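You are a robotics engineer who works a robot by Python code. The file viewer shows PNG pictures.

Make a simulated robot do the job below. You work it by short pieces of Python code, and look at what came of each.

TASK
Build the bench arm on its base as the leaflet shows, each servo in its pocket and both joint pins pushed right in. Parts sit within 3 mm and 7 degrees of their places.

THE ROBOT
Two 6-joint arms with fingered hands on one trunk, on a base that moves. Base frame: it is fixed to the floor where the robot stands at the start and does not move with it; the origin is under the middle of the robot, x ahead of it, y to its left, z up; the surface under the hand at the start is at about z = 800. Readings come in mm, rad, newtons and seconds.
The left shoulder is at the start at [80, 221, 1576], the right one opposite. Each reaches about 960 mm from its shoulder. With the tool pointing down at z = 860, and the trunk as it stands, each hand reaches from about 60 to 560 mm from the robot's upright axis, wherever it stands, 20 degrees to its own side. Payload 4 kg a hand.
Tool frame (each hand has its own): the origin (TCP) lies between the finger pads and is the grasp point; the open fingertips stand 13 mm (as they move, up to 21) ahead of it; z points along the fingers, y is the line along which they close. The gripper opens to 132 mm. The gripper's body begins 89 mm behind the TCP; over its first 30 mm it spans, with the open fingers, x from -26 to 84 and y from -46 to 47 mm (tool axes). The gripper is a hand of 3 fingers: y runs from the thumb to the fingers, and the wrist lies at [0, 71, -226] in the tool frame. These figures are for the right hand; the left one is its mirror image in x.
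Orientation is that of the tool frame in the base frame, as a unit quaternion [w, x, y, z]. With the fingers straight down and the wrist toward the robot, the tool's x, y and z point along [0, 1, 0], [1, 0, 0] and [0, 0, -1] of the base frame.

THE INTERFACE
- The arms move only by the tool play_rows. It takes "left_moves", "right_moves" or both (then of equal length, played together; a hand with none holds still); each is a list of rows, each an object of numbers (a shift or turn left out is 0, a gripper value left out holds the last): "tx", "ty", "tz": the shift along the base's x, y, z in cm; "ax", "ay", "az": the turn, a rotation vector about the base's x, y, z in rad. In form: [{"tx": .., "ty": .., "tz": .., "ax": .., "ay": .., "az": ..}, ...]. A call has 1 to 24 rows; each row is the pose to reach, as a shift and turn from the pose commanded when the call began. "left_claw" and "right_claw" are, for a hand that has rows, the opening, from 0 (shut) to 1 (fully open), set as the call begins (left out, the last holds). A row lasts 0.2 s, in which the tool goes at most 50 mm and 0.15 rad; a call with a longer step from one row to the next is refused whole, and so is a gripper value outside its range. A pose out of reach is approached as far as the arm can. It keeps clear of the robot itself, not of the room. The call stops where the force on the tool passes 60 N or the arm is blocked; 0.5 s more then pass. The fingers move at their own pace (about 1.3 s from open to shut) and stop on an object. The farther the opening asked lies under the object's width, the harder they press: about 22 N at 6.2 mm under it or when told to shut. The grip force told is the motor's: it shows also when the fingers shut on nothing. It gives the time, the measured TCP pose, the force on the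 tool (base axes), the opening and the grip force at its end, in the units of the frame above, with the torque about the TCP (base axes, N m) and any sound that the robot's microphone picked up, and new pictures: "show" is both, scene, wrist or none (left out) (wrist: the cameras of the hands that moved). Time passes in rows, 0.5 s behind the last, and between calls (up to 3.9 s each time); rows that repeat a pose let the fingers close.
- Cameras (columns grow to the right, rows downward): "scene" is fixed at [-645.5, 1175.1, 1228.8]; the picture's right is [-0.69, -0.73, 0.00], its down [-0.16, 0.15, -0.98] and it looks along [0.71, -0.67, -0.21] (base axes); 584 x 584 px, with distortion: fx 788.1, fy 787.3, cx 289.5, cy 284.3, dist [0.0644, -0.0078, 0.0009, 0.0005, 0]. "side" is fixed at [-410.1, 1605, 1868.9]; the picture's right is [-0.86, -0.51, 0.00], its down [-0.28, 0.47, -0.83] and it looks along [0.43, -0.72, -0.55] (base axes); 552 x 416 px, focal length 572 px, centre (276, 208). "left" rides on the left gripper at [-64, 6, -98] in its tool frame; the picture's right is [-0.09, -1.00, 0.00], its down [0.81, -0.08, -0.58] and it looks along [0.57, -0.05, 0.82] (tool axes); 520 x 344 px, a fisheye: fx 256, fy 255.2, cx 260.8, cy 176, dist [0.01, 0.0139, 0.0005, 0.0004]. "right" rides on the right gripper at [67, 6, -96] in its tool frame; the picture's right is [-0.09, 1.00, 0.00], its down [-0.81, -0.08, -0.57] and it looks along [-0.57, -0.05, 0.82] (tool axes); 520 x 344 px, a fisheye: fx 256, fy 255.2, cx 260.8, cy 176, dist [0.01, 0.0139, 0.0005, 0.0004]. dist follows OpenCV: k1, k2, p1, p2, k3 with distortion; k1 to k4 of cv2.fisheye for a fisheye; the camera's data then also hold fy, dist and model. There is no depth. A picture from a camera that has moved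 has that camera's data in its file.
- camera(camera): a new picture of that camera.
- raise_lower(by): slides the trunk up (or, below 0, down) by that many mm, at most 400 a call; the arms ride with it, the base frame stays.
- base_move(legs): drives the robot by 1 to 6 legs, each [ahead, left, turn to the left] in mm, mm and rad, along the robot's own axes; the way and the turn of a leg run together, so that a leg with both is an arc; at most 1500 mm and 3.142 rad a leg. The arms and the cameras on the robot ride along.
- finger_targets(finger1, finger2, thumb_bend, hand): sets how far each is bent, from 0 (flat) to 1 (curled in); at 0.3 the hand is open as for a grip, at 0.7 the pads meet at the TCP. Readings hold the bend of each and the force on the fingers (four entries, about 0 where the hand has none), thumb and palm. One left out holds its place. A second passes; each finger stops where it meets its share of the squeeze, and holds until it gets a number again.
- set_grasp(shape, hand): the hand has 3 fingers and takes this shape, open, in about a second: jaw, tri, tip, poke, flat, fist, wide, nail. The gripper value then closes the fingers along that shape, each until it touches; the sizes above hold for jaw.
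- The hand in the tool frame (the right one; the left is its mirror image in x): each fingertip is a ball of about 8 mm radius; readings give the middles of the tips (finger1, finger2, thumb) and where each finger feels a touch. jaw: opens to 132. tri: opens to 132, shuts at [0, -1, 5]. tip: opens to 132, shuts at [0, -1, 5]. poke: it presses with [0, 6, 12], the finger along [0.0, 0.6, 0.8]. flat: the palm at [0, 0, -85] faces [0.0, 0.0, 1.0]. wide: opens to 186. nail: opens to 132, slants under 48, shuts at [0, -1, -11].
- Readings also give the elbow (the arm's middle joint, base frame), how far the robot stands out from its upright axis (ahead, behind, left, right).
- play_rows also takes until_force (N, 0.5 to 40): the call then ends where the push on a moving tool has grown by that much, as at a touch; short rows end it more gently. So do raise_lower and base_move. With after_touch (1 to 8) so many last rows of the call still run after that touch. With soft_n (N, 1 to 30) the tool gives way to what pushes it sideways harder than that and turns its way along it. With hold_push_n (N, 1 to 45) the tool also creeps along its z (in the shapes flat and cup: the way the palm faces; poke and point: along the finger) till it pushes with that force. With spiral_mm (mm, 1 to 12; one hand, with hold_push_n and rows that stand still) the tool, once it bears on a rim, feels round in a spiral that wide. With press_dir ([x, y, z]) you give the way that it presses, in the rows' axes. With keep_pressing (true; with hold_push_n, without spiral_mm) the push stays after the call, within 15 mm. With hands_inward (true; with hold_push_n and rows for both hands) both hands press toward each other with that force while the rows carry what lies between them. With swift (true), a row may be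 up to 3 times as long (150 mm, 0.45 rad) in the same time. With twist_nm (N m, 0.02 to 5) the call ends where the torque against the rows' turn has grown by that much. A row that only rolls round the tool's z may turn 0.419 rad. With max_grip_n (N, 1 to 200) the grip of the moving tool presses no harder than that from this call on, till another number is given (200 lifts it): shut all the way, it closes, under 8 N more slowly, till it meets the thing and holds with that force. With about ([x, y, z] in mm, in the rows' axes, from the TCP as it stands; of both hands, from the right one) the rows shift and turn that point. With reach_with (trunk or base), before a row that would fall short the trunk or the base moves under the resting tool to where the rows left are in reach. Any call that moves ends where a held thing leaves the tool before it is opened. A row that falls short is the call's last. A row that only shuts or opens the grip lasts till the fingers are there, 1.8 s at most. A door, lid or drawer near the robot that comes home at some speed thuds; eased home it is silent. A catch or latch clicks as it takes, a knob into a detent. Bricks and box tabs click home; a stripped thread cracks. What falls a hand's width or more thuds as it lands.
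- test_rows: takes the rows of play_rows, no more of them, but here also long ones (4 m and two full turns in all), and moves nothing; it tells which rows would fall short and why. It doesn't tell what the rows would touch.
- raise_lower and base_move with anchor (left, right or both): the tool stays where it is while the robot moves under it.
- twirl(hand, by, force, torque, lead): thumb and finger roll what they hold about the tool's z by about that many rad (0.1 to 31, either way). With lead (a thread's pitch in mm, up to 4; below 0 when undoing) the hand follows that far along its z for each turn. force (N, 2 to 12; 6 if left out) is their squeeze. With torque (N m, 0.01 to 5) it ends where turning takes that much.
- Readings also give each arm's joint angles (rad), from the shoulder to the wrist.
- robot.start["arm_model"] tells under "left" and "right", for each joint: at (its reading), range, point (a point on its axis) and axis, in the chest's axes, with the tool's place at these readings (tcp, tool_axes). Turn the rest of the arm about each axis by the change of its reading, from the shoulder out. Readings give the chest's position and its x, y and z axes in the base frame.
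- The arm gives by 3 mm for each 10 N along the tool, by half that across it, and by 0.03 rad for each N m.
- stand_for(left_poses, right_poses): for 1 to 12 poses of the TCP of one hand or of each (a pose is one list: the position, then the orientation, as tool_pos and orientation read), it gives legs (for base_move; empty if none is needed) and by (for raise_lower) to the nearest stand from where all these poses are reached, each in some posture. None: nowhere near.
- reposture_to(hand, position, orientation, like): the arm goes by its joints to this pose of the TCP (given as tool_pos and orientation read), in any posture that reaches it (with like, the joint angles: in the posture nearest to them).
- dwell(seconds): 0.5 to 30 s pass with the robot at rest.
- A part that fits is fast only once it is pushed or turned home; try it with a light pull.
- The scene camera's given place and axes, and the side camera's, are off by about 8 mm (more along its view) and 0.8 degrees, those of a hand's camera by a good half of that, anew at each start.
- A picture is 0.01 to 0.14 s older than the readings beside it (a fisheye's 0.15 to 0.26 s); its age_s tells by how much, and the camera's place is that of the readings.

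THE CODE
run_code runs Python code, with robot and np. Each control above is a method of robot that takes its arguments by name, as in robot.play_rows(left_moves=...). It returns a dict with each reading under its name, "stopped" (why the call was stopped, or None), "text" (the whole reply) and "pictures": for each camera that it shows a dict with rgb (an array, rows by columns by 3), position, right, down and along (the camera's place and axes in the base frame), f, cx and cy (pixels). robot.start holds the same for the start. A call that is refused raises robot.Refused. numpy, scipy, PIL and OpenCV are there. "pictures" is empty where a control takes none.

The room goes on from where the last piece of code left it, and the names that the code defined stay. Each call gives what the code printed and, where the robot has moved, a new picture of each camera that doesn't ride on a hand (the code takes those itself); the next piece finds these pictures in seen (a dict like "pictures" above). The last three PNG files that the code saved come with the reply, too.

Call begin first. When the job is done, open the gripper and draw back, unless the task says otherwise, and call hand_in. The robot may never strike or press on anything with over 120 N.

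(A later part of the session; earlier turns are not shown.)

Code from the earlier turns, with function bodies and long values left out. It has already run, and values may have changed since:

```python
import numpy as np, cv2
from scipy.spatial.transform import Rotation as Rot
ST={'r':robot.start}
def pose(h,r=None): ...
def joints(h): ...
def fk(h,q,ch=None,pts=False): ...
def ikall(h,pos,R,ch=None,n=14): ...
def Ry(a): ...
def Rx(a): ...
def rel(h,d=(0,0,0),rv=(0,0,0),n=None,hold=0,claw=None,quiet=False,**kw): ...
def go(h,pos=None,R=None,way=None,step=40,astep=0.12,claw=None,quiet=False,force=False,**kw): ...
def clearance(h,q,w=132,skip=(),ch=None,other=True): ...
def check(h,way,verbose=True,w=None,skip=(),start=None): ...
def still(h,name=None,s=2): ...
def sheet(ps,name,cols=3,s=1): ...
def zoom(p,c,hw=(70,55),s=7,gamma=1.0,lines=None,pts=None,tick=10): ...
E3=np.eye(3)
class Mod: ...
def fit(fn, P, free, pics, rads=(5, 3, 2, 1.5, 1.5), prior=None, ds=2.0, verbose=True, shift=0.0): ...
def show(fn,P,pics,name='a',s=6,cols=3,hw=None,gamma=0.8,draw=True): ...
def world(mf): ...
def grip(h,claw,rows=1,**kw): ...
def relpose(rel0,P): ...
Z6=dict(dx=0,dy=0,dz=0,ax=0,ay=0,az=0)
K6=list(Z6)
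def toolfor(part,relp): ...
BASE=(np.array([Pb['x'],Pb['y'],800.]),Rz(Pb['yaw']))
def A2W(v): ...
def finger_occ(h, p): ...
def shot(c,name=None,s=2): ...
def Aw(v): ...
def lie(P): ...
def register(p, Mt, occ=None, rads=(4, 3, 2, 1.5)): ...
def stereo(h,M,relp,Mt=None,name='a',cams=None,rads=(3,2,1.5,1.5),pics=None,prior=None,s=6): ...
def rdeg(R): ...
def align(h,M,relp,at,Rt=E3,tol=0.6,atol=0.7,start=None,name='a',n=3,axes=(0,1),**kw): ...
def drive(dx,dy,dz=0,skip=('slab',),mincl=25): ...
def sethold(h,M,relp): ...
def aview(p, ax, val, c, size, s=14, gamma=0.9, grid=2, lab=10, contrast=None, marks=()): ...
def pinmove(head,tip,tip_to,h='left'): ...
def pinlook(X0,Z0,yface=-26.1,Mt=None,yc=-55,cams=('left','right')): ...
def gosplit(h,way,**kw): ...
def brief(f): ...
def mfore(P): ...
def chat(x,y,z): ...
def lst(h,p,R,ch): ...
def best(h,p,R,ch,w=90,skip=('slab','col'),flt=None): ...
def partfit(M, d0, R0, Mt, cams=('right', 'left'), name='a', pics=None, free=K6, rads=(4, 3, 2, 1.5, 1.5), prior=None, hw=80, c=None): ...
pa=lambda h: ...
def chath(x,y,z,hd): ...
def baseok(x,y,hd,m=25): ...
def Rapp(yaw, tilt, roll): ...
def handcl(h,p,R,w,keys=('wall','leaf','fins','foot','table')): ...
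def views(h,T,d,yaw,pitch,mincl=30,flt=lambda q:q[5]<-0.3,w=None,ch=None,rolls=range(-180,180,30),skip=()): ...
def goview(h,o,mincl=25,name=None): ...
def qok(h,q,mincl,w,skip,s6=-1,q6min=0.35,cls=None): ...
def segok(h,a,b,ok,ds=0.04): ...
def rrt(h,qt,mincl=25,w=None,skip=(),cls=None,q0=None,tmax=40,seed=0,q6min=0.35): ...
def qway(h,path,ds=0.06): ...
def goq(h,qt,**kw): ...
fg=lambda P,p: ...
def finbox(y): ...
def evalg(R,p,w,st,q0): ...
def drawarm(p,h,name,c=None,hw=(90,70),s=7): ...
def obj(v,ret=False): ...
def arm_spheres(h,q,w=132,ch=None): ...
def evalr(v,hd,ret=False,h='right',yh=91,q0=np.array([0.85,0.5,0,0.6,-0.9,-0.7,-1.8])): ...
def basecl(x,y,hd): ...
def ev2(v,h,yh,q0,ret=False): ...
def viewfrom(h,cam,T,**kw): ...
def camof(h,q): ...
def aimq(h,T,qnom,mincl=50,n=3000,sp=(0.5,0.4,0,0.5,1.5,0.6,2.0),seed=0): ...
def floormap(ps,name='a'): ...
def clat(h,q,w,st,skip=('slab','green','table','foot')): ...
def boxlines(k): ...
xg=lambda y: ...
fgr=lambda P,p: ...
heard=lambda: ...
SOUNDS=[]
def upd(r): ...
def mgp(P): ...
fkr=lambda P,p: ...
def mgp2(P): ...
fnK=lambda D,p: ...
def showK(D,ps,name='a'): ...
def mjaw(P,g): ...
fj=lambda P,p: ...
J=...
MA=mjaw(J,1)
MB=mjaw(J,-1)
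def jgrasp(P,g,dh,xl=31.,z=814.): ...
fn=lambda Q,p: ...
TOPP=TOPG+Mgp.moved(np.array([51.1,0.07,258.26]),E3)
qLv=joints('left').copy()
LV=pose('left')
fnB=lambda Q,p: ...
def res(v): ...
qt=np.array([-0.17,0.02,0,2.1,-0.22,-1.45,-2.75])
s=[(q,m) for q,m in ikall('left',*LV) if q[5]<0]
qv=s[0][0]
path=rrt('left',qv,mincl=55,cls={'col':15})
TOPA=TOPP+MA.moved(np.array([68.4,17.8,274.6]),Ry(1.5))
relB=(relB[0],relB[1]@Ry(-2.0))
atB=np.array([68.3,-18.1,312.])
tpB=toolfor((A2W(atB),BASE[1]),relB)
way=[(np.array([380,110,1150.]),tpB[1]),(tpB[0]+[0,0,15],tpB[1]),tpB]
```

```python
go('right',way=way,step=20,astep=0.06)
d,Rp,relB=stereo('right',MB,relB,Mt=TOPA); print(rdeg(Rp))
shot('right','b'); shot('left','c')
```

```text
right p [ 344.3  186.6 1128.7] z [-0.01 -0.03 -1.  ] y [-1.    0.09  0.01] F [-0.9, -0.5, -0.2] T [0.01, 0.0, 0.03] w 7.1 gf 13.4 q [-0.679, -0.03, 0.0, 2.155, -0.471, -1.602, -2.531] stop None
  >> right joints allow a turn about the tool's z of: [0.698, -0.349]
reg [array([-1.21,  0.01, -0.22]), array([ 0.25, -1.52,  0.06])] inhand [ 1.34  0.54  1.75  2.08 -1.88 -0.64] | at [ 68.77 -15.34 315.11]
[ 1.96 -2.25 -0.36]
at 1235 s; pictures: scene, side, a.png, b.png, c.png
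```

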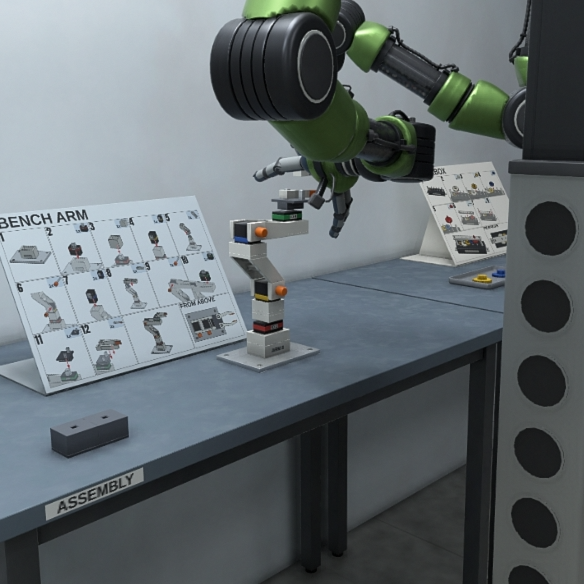

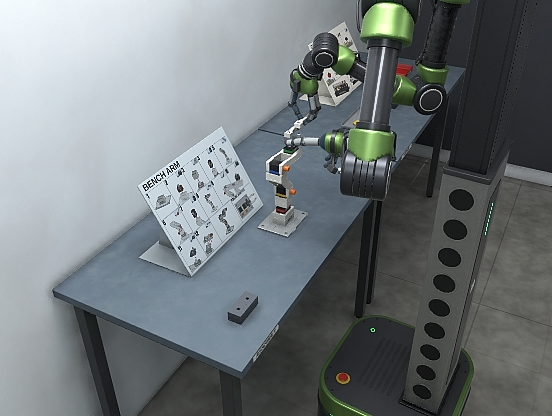

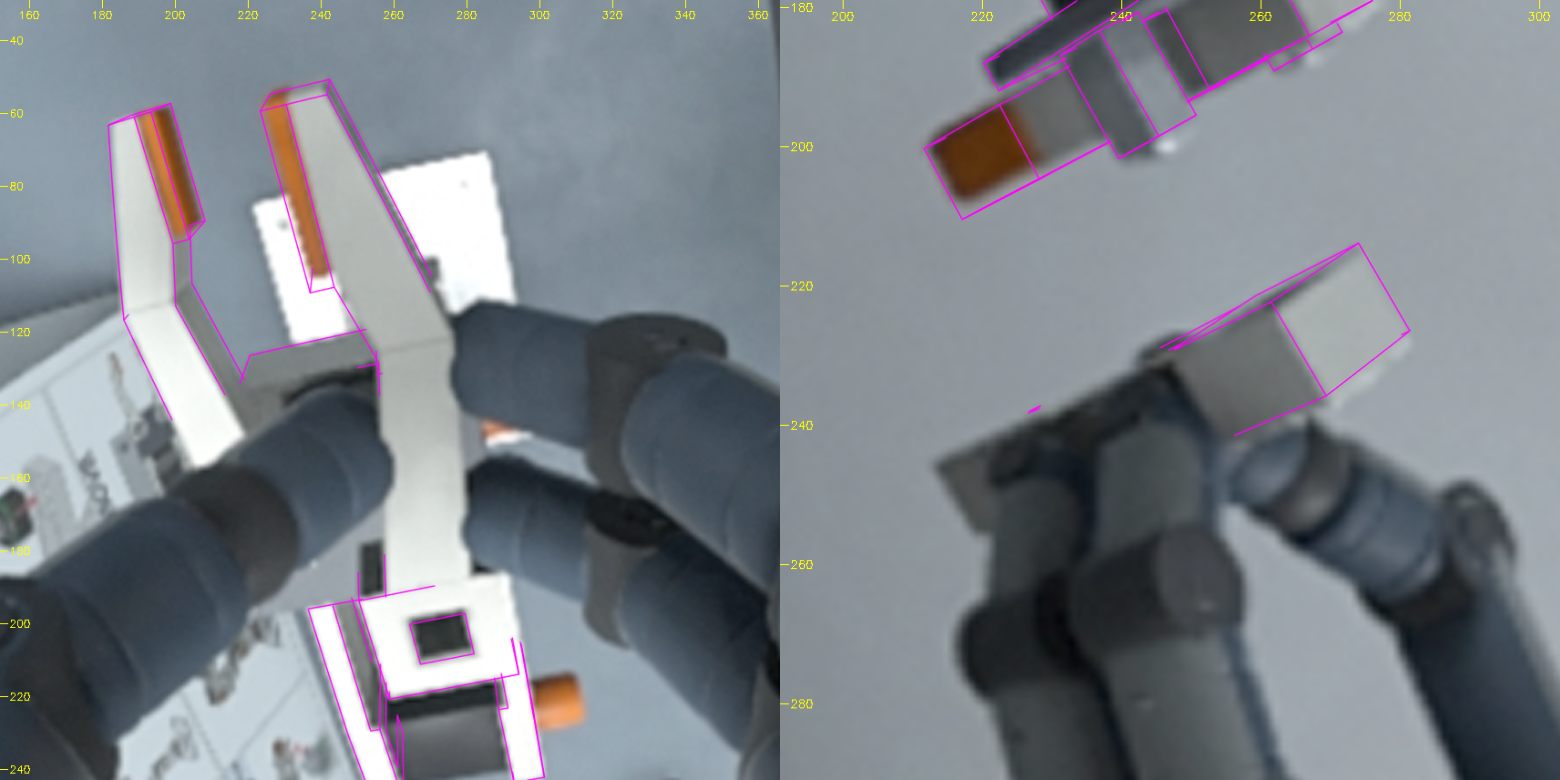

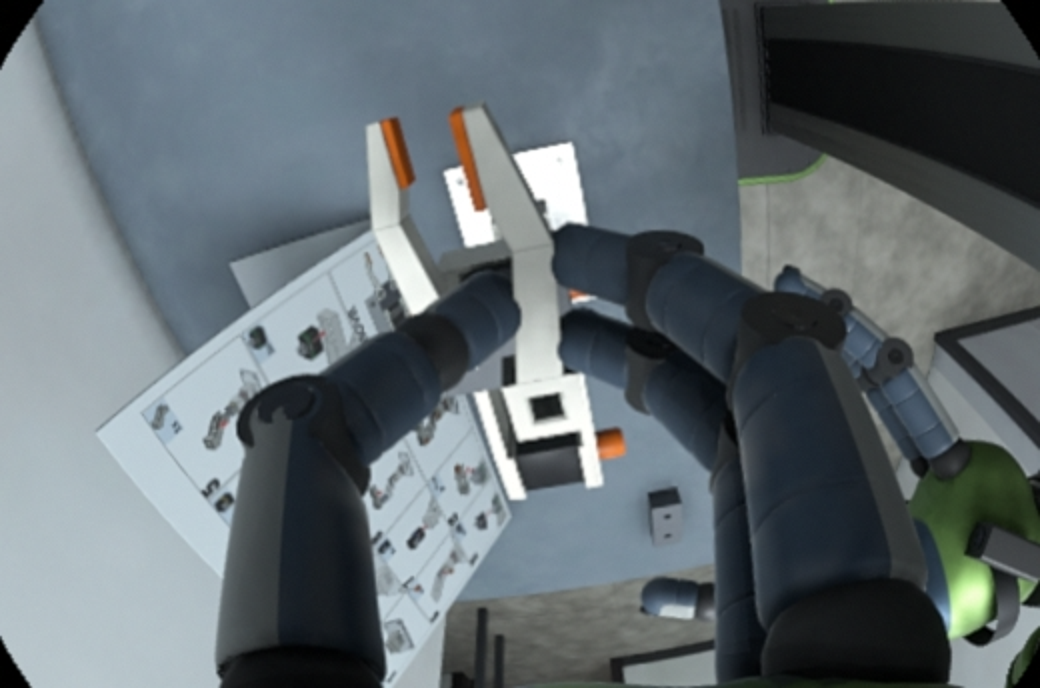

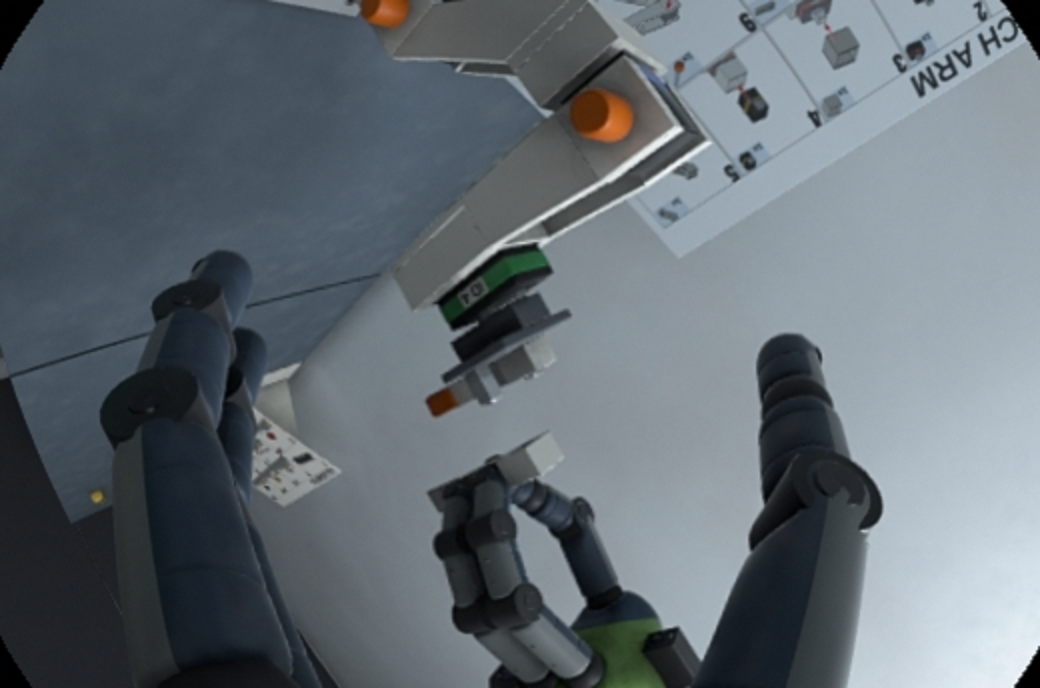

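```python
e,relB=align('right',MB,relB,(68.3,-18.1,298.),start=(d,Rp),tol=0.7,atol=1.2,Mt=TOPA,n=2)
print(joints('right'))
```

```text
err [ -0.47  -2.76 -17.11] [-1.96  2.25  0.36]
reg [array([-0.46, -0.67, -0.77]), array([ 0.29, -1.71,  0.16])] inhand [ 0.78  0.42  0.34  2.01  0.12 -0.24] | at [ 68.64 -17.36 297.61]
   err [-0.34 -0.74  0.39] [-2.33 -0.33  0.58]
reg [array([-0.4 , -0.17,  0.29]), array([ 0.39, -1.55, -0.04])] inhand [ 0.35  0.33 -0.32  1.27 -1.32 -0.21] | at [ 68.74 -18.24 297.89]
   err [-0.44  0.14  0.11] [-1.06  1.44 -0.15]
[-0.64 -0.03  0.    2.11 -0.38 -1.59 -2.54]
at 1238 s; pictures: scene, side, a.png
```

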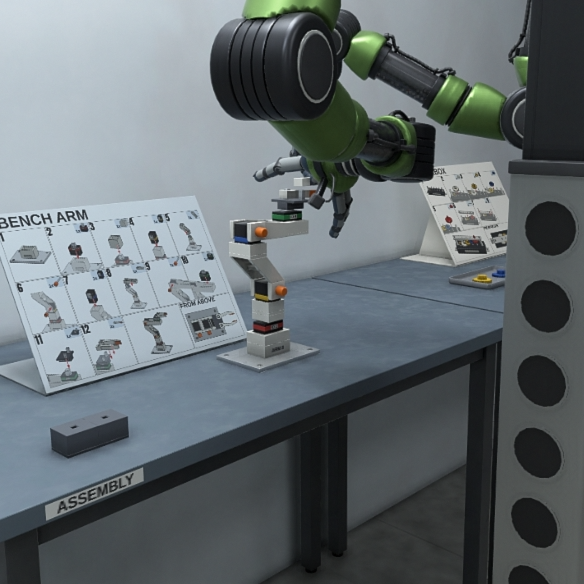

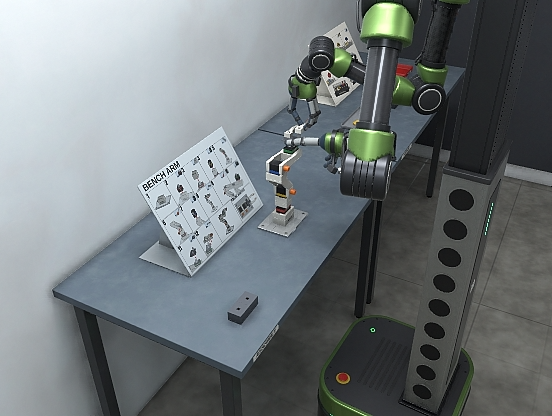

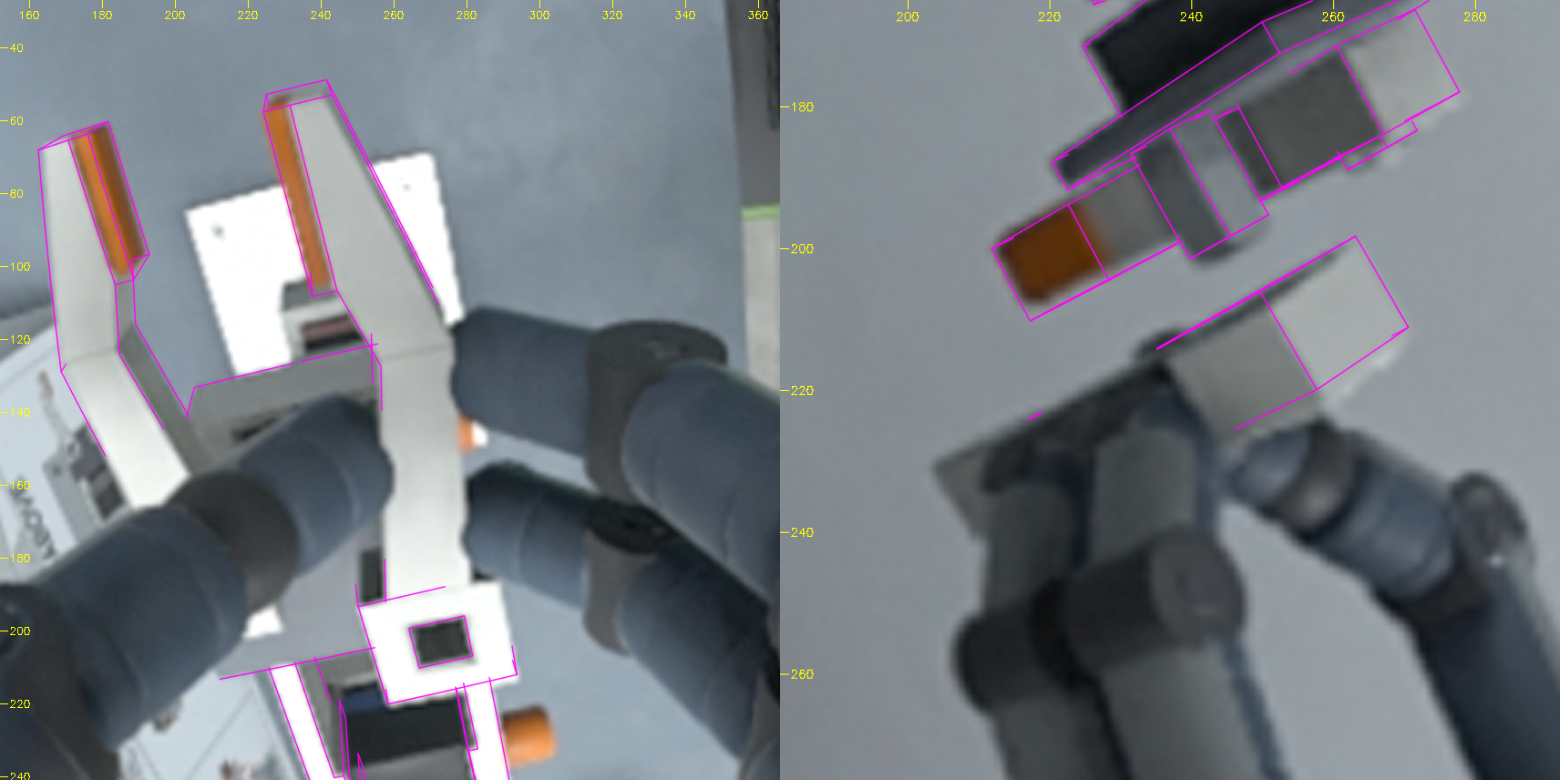

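```python
upd(robot.dwell(seconds=0.5)); pr=shot('right'); pl=shot('left')
ims=[zoom(pr,(255,135),hw=(60,100),s=5,gamma=0.7,tick=20),zoom(pl,(245,205),hw=(50,50),s=10,gamma=1.0,tick=10)]
print([i.shape for i in ims])
sheet(ims,'a',cols=2)
```

```text
[(1000, 600, 3), (1000, 1000, 3)]
at 1238 s; pictures: scene, side, a.png
```

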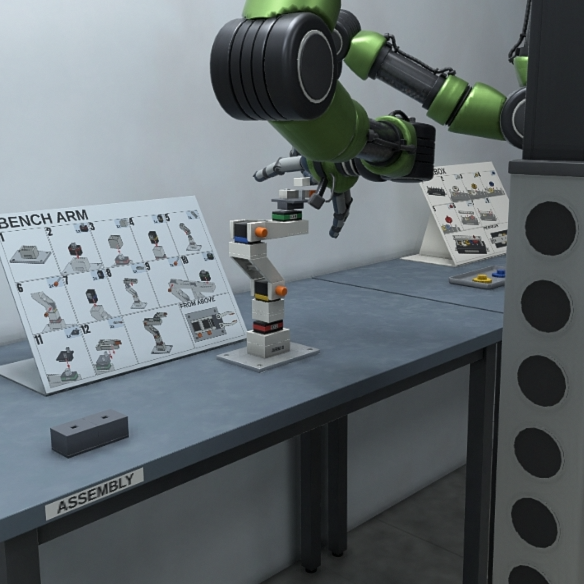

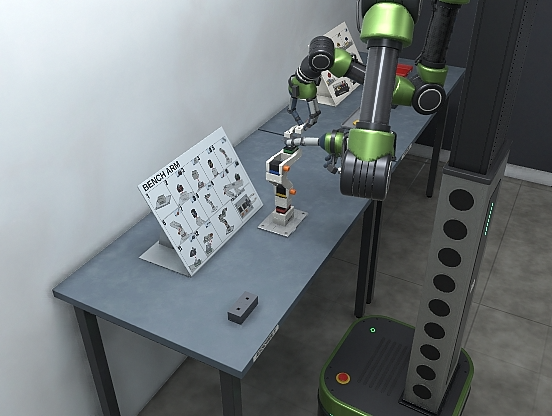

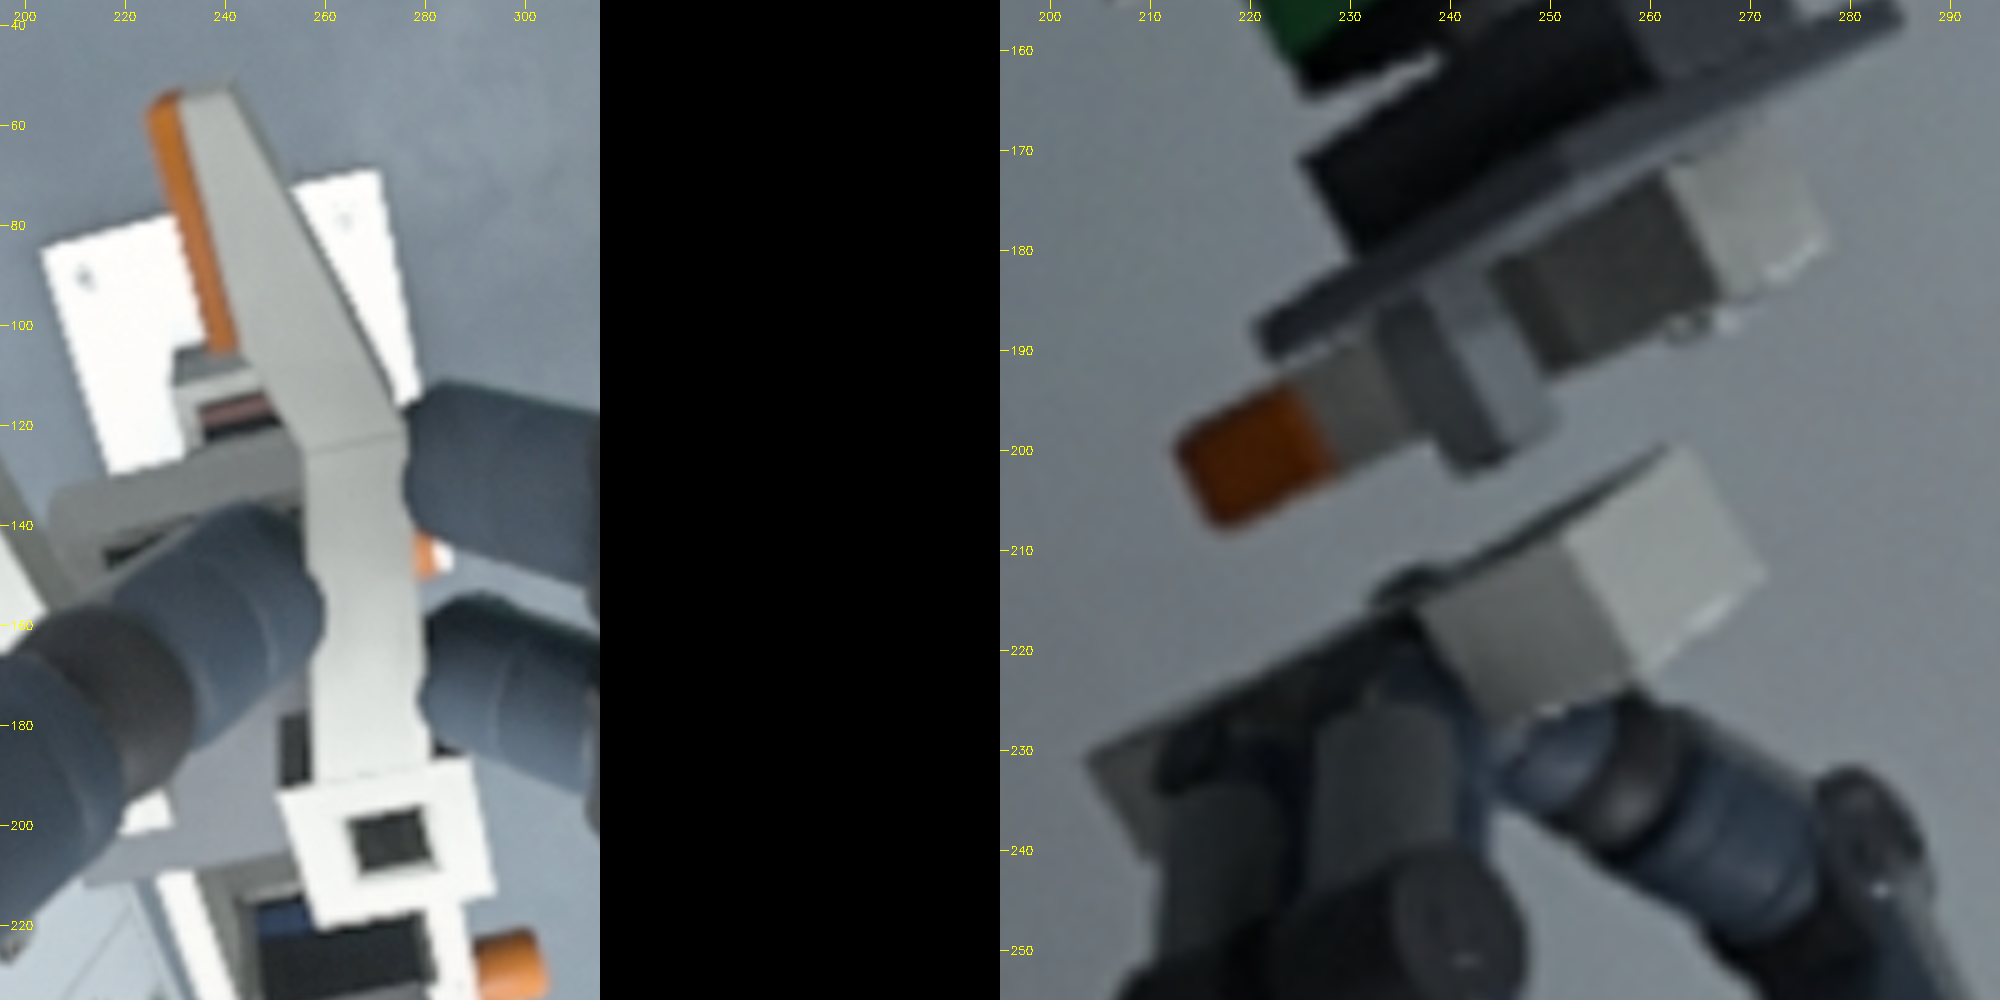

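```python
base=world('right',relB) if False else None
tool=pr['tool']; tB=tool[0]+tool[1]@relB[0]; RBw=tool[1]@relB[1]
occ=MB.moved(tB,RBw).occ()
ps=[register(p,TOPA,occ=occ) for p in (pr,pl)]
Mtw=TOPA.moved(*BASE).occ()
def fnj(D,p):
    JJ=dict(J); JJ.update(H=D['H'],H2=D['H2'],hs=D['hs'],L=D['L'])
    m=mjaw(JJ,-1).moved(*relpose((tB,RBw),D))
    return m+Mtw+(finger_occ('right',p) if p is not None and p['cam']=='right' else Mod())
D0=dict(Z6,H=14.2,H2=13.8,hs=J['hs'],L=J['L'])
D=fit(fnj,D0,K6+['H','H2','hs','L'],ps,rads=(2,1.5,1.5,1.2))
t,R=relpose((tB,RBw),D); print(BASE[1].T@(t-BASE[0]),rdeg(BASE[1].T@R))
show(fnj,D,ps,'a',cols=2,s=7,gamma=0.9)
```

```text
dx=0.83(0.3) dy=0.42(0.2) dz=1.05(0.2) ax=0.29(0.6) ay=2.00(0.3) az=-0.06(0.2) H=14.14(0.4) H2=16.66(0.7) hs=9.69(0.2) L=76.39(0.4) | n 224 med 0.3
[ 69.46 -17.81 299.6 ] [ 1.43  0.7  -0.06]
at 1238 s; pictures: a.png
```

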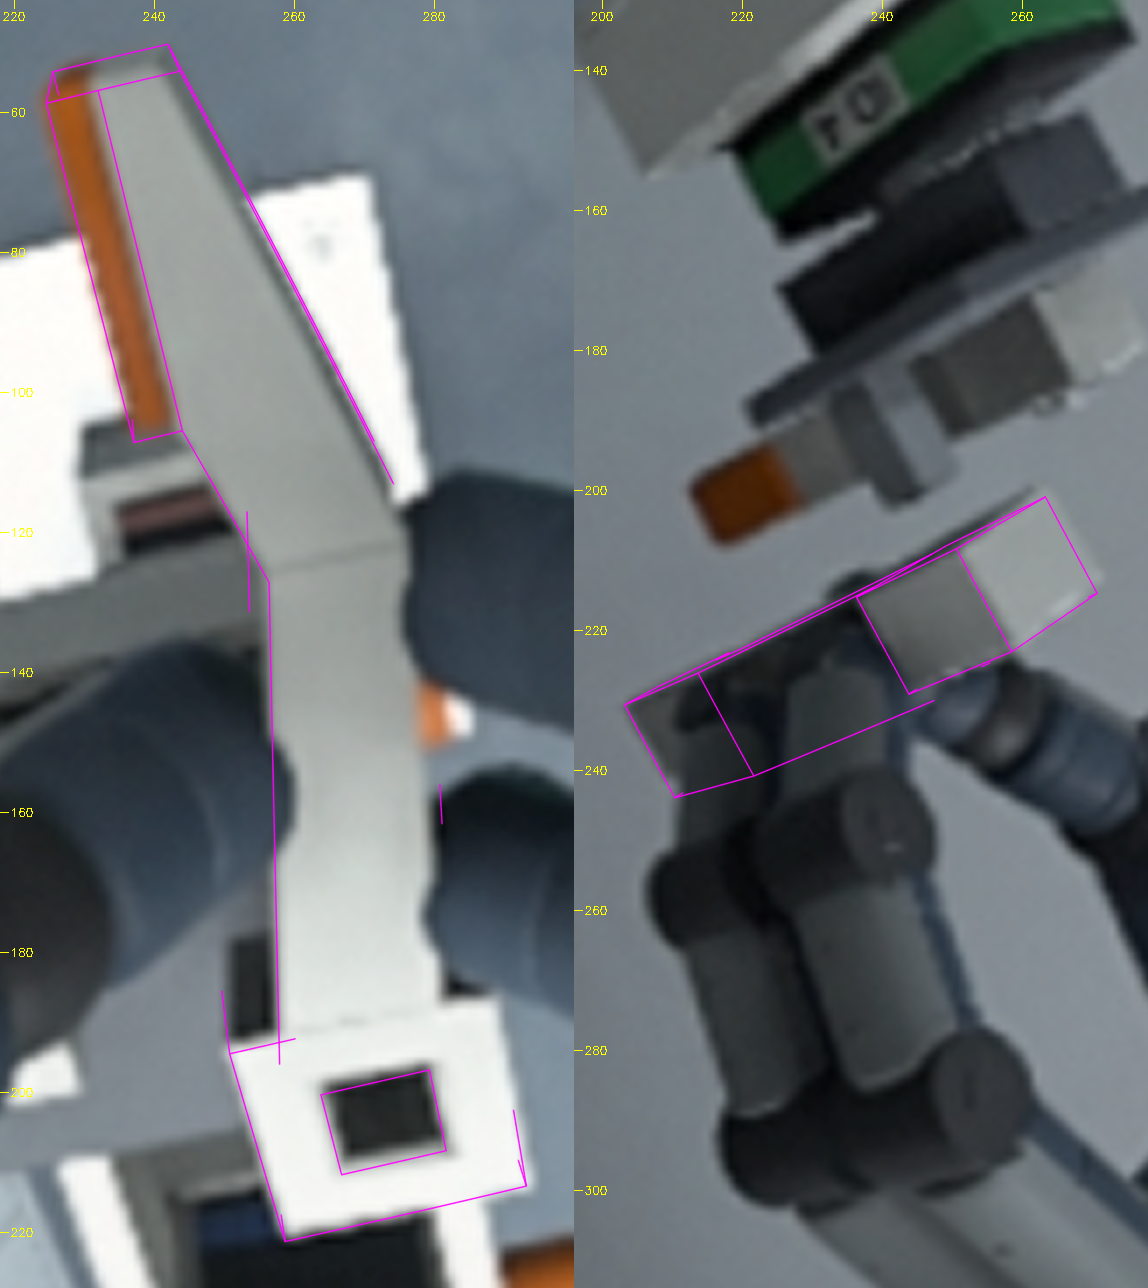

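```python
p0,R0=pose('right')
top=p0+R0@(relB[0]+relB[1]@np.array([0,0,13.5]))
Rw=Rot.from_rotvec(Aw((np.radians(3.0),0,0))).as_matrix()
p1=top+Rw@(p0-top)
rel('right',p1-p0+Aw((-0.4,0.2,-3)),Aw((np.radians(3.0),0,0)),n=3)
# keep the in-hand estimate consistent with the correction
tl=relB[0]+relB[1]@np.array([0,0,13.5]); Rn=relB[1]@Rx(-3.5); relB=(tl-Rn@np.array([0,0,13.5]),Rn)
d,Rp,_=stereo('right',MB,relB,Mt=TOPA,prior=dict(ax=0.5,ay=0.7)); print(rdeg(Rp))
```

```text
right p [ 342.   185.1 1106.9] z [-0.04  0.01 -1.  ] y [-1.    0.07  0.04] F [0.2, 0.8, -0.2] T [-0.01, 0.02, -0.01] w 7.1 gf 13.7 q [-0.653, -0.059, 0.0, 2.128, -0.412, -1.536, -2.517] stop None
  >> right joints allow a turn about the tool's z of: [0.873, -0.349]
reg [array([-1.93, -0.45, -0.87]), array([ 0.22, -1.66,  0.2 ])] inhand [-0.12  0.05  0.18  0.01  0.2  -0.04] | at [ 68.71 -17.96 295.31]
[ 0.7  -1.03  0.04]
at 1240 s; pictures: scene, side, a.png
```

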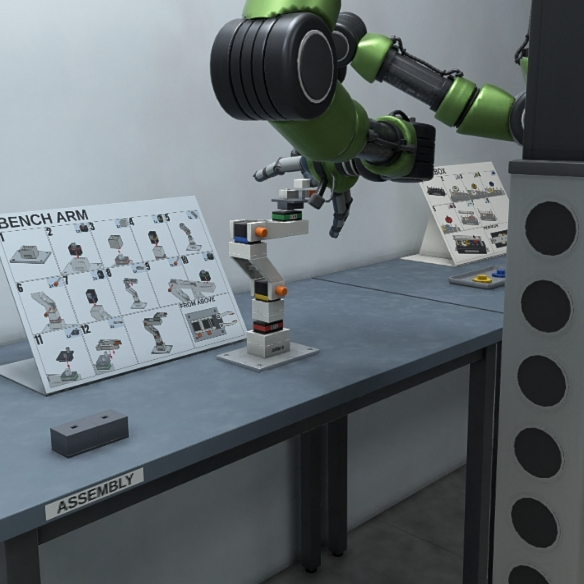

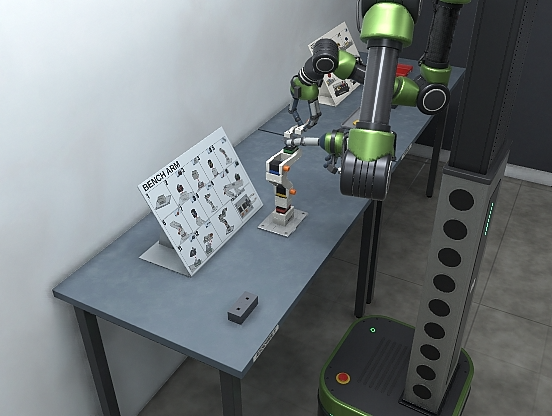

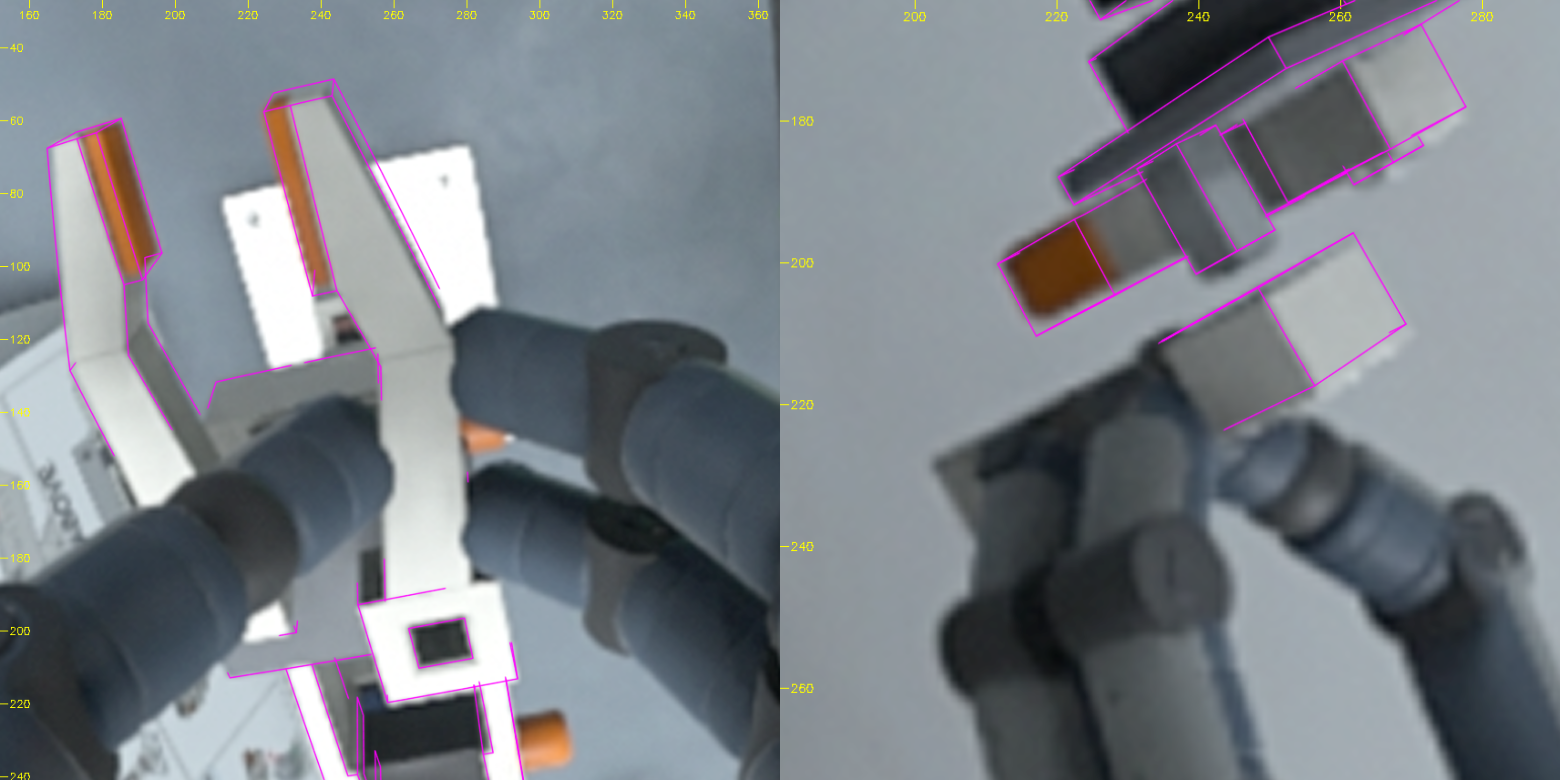

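```python
r=rel('right',Aw((-0.3,-0.1,-12)),n=12,until_force=3)
d,Rp,_=stereo('right',MB,relB,Mt=TOPA,prior=dict(ax=0.5,ay=0.7)); print(rdeg(Rp),ST['r']['right_wrist_force'],ST['r']['right_finger forces'])
```

```text
right p [ 341.5  186.4 1096.4] z [-0.04  0.01 -1.  ] y [-1.    0.07  0.04] F [0.4, -0.9, 0.3] T [0.0, -0.03, -0.04] w 5.9 gf 14.5 q [-0.654, -0.073, 0.0, 2.105, -0.414, -1.503, -2.501] stop None
  >> right joints allow a turn about the tool's z of: [0.873, -0.349]
reg [array([-1.65, -0.06, -0.79]), array([ 0.44, -1.  , -0.69])] inhand [-0.07  0.53  1.3  -0.02  0.28  0.24] | at [ 69.02 -17.7  284.67]
[ 0.6  -1.04  0.4 ] [-0.1, 0.5, 0.8] [6.5, 6.9, 0.1, 0.0, 13.5, 0.1]
at 1243 s; pictures: scene, side, a.png
```

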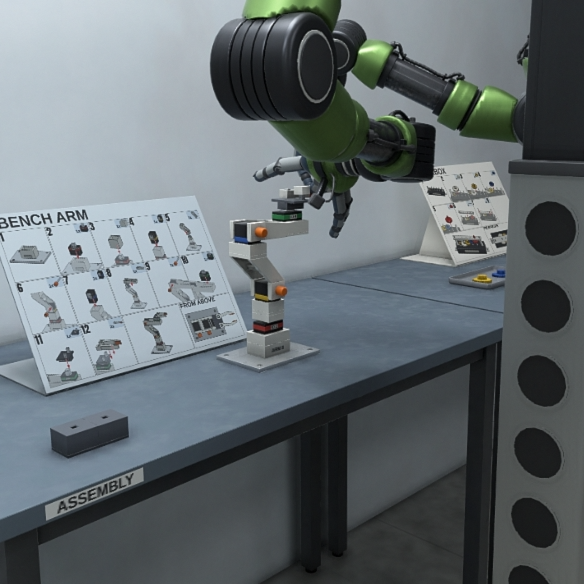

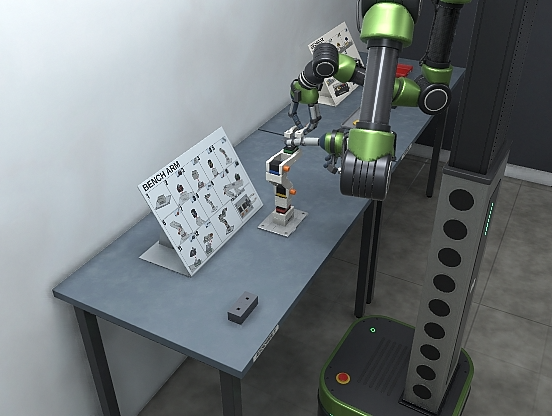

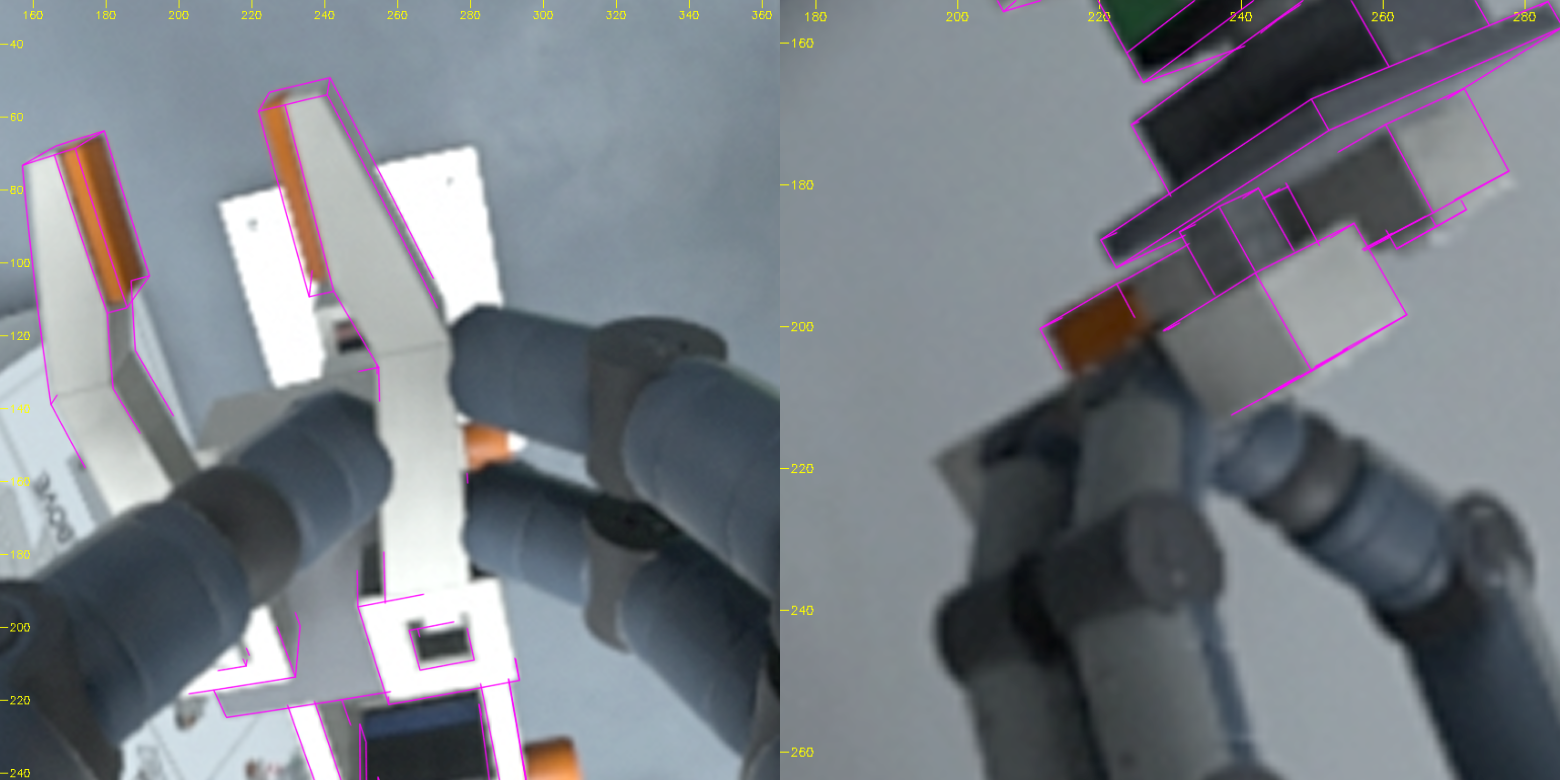

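```python
r=rel('right',Aw((-0.2,0,-13)),n=13,until_force=3)
d,Rp,_=stereo('right',MB,relB,Mt=TOPA,prior=dict(ax=0.5,ay=0.7)); print(rdeg(Rp),ST['r']['right_wrist_force'],ST['r']['right_finger forces'],ST['r']['right_touch'],SOUNDS)
```

```text
right p [ 342.1  186.8 1085.1] z [-0.03  0.01 -1.  ] y [-1.    0.07  0.03] F [0.1, -1.5, 2.1] T [0.06, -0.02, 0.02] w 7.1 gf 13.8 q [-0.654, -0.084, 0.0, 2.082, -0.415, -1.473, -2.487] stop stopped in row 13 (right hand): the force on the tool changed by as much as was asked; the commanded pose now lies on the row's line, as far along as the tool got
  >> right joints allow a turn about the tool's z of: [0.873, -0.349]
  >> stopped in row 13 (right hand): the force on the tool changed by as much as was asked; the commanded pose now lies on the row's line, as far along as the tool got
reg [array([-0.68, -0.18, -0.77]), array([ 0.83, -0.53, -0.7 ])] inhand [-0.11  0.61  1.67  0.04  0.39 -0.43] | at [ 69.11 -18.13 275.08]
[ 0.87 -1.   -0.34] [0.9, -1.5, 0.9] [6.7, 7.5, 0.1, 0.1, 14.1, 0.0] [[11.1, 3.9, 5.1], [-12.2, 4.0, 4.3], [0.6, -5.6, 4.3]] []
at 1247 s; pictures: scene, side, a.png
```

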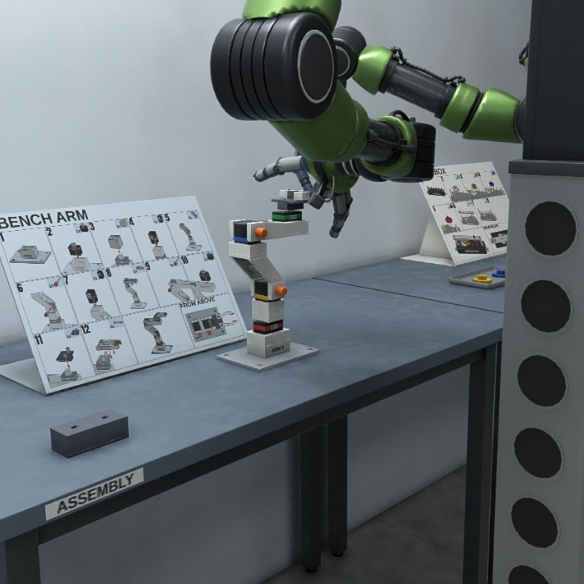

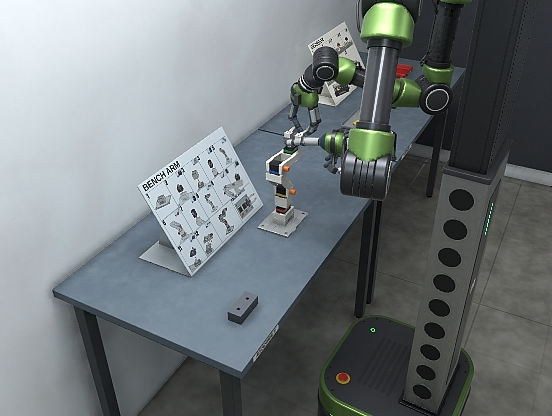

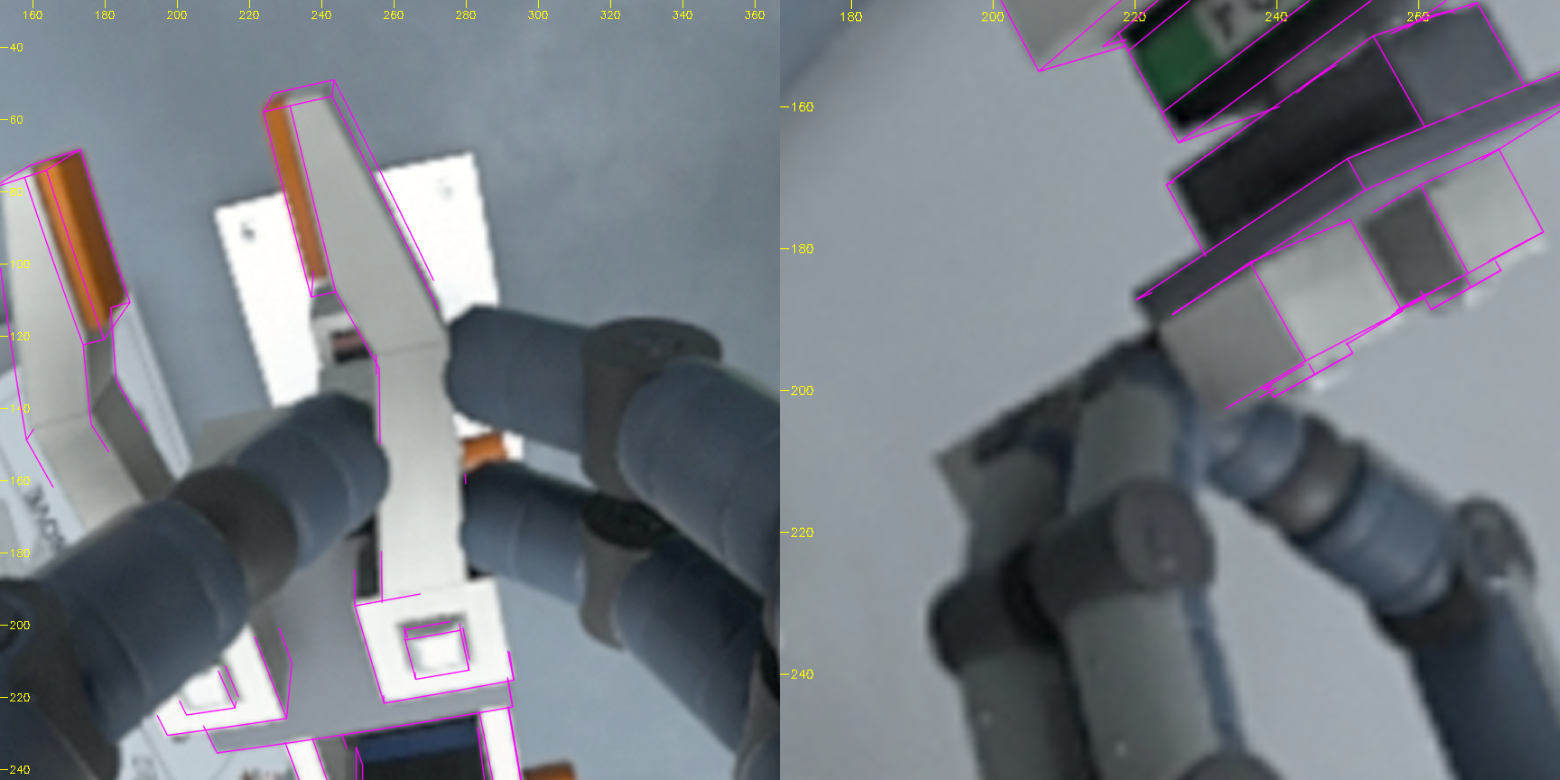

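```python
grip('right',0.13,5,max_grip_n=200)
sethold('right',None,None)
r=rel('right',(0,0,30),n=10,until_force=4)
grip('right',0.5,4)
dB,RpB=partfit(MB,np.array([68.3,-18.1,274.9]),E3,TOPA,name='a')
shot('right','b')
```

```text
right p [ 342.2  187.  1084.8] z [-0.04  0.01 -1.  ] y [-1.    0.07  0.04] F [0.3, 0.5, 0.0] T [0.02, -0.01, 0.04] w 17.4 gf 0.1 q [-0.654, -0.082, 0.0, 2.08, -0.415, -1.473, -2.487] stop None
  tips [[12.0, 16.2, 4.4], [-11.9, 16.5, 5.3], [-0.1, -17.2, 4.3]] ff [0.0, 0.1, 0.1, 0.0, 0.1, 0.0]
  >> right joints allow a turn about the tool's z of: [0.873, -0.349]
right p [ 342.8  186.6 1114.3] z [-0.04  0.01 -1.  ] y [-1.    0.07  0.04] F [-1.3, 0.2, 0.3] T [0.0, 0.01, 0.0] w 17.4 gf 0.0 q [-0.654, -0.052, 0.0, 2.14, -0.414, -1.555, -2.524] stop None
  >> right joints allow a turn about the tool's z of: [0.698, -0.349]
right p [ 342.9  186.7 1114.5] z [-0.04  0.01 -1.  ] y [-1.    0.07  0.04] F [0.0, -1.0, -0.3] T [-0.01, 0.04, -0.02] w 65.7 gf 0.0 q [-0.654, -0.052, 0.0, 2.142, -0.414, -1.555, -2.524] stop None
  tips [[12.0, 41.4, 5.7], [-12.1, 40.9, 5.6], [-0.7, -42.1, 3.8]] ff [0.0, 0.0, 0.0, 0.0, 0.0, 0.1]
  >> right joints allow a turn about the tool's z of: [0.698, -0.349]
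dx=-0.14(0.2) dy=0.22(0.2) dz=0.54(0.1) ax=2.04(0.6) ay=3.97(0.2) az=0.04(0.1) | n 309 med 0.27
part at [ 68.16 -17.88 275.44] rot [2.04 3.97 0.04] reg [[0.34, -0.9, -0.82, 0.11, 0.1, -0.14], [0.63, -0.82, -0.61, 0.53, -0.16, -0.31]]
at 1254 s; pictures: scene, side, a.png, b.png
```

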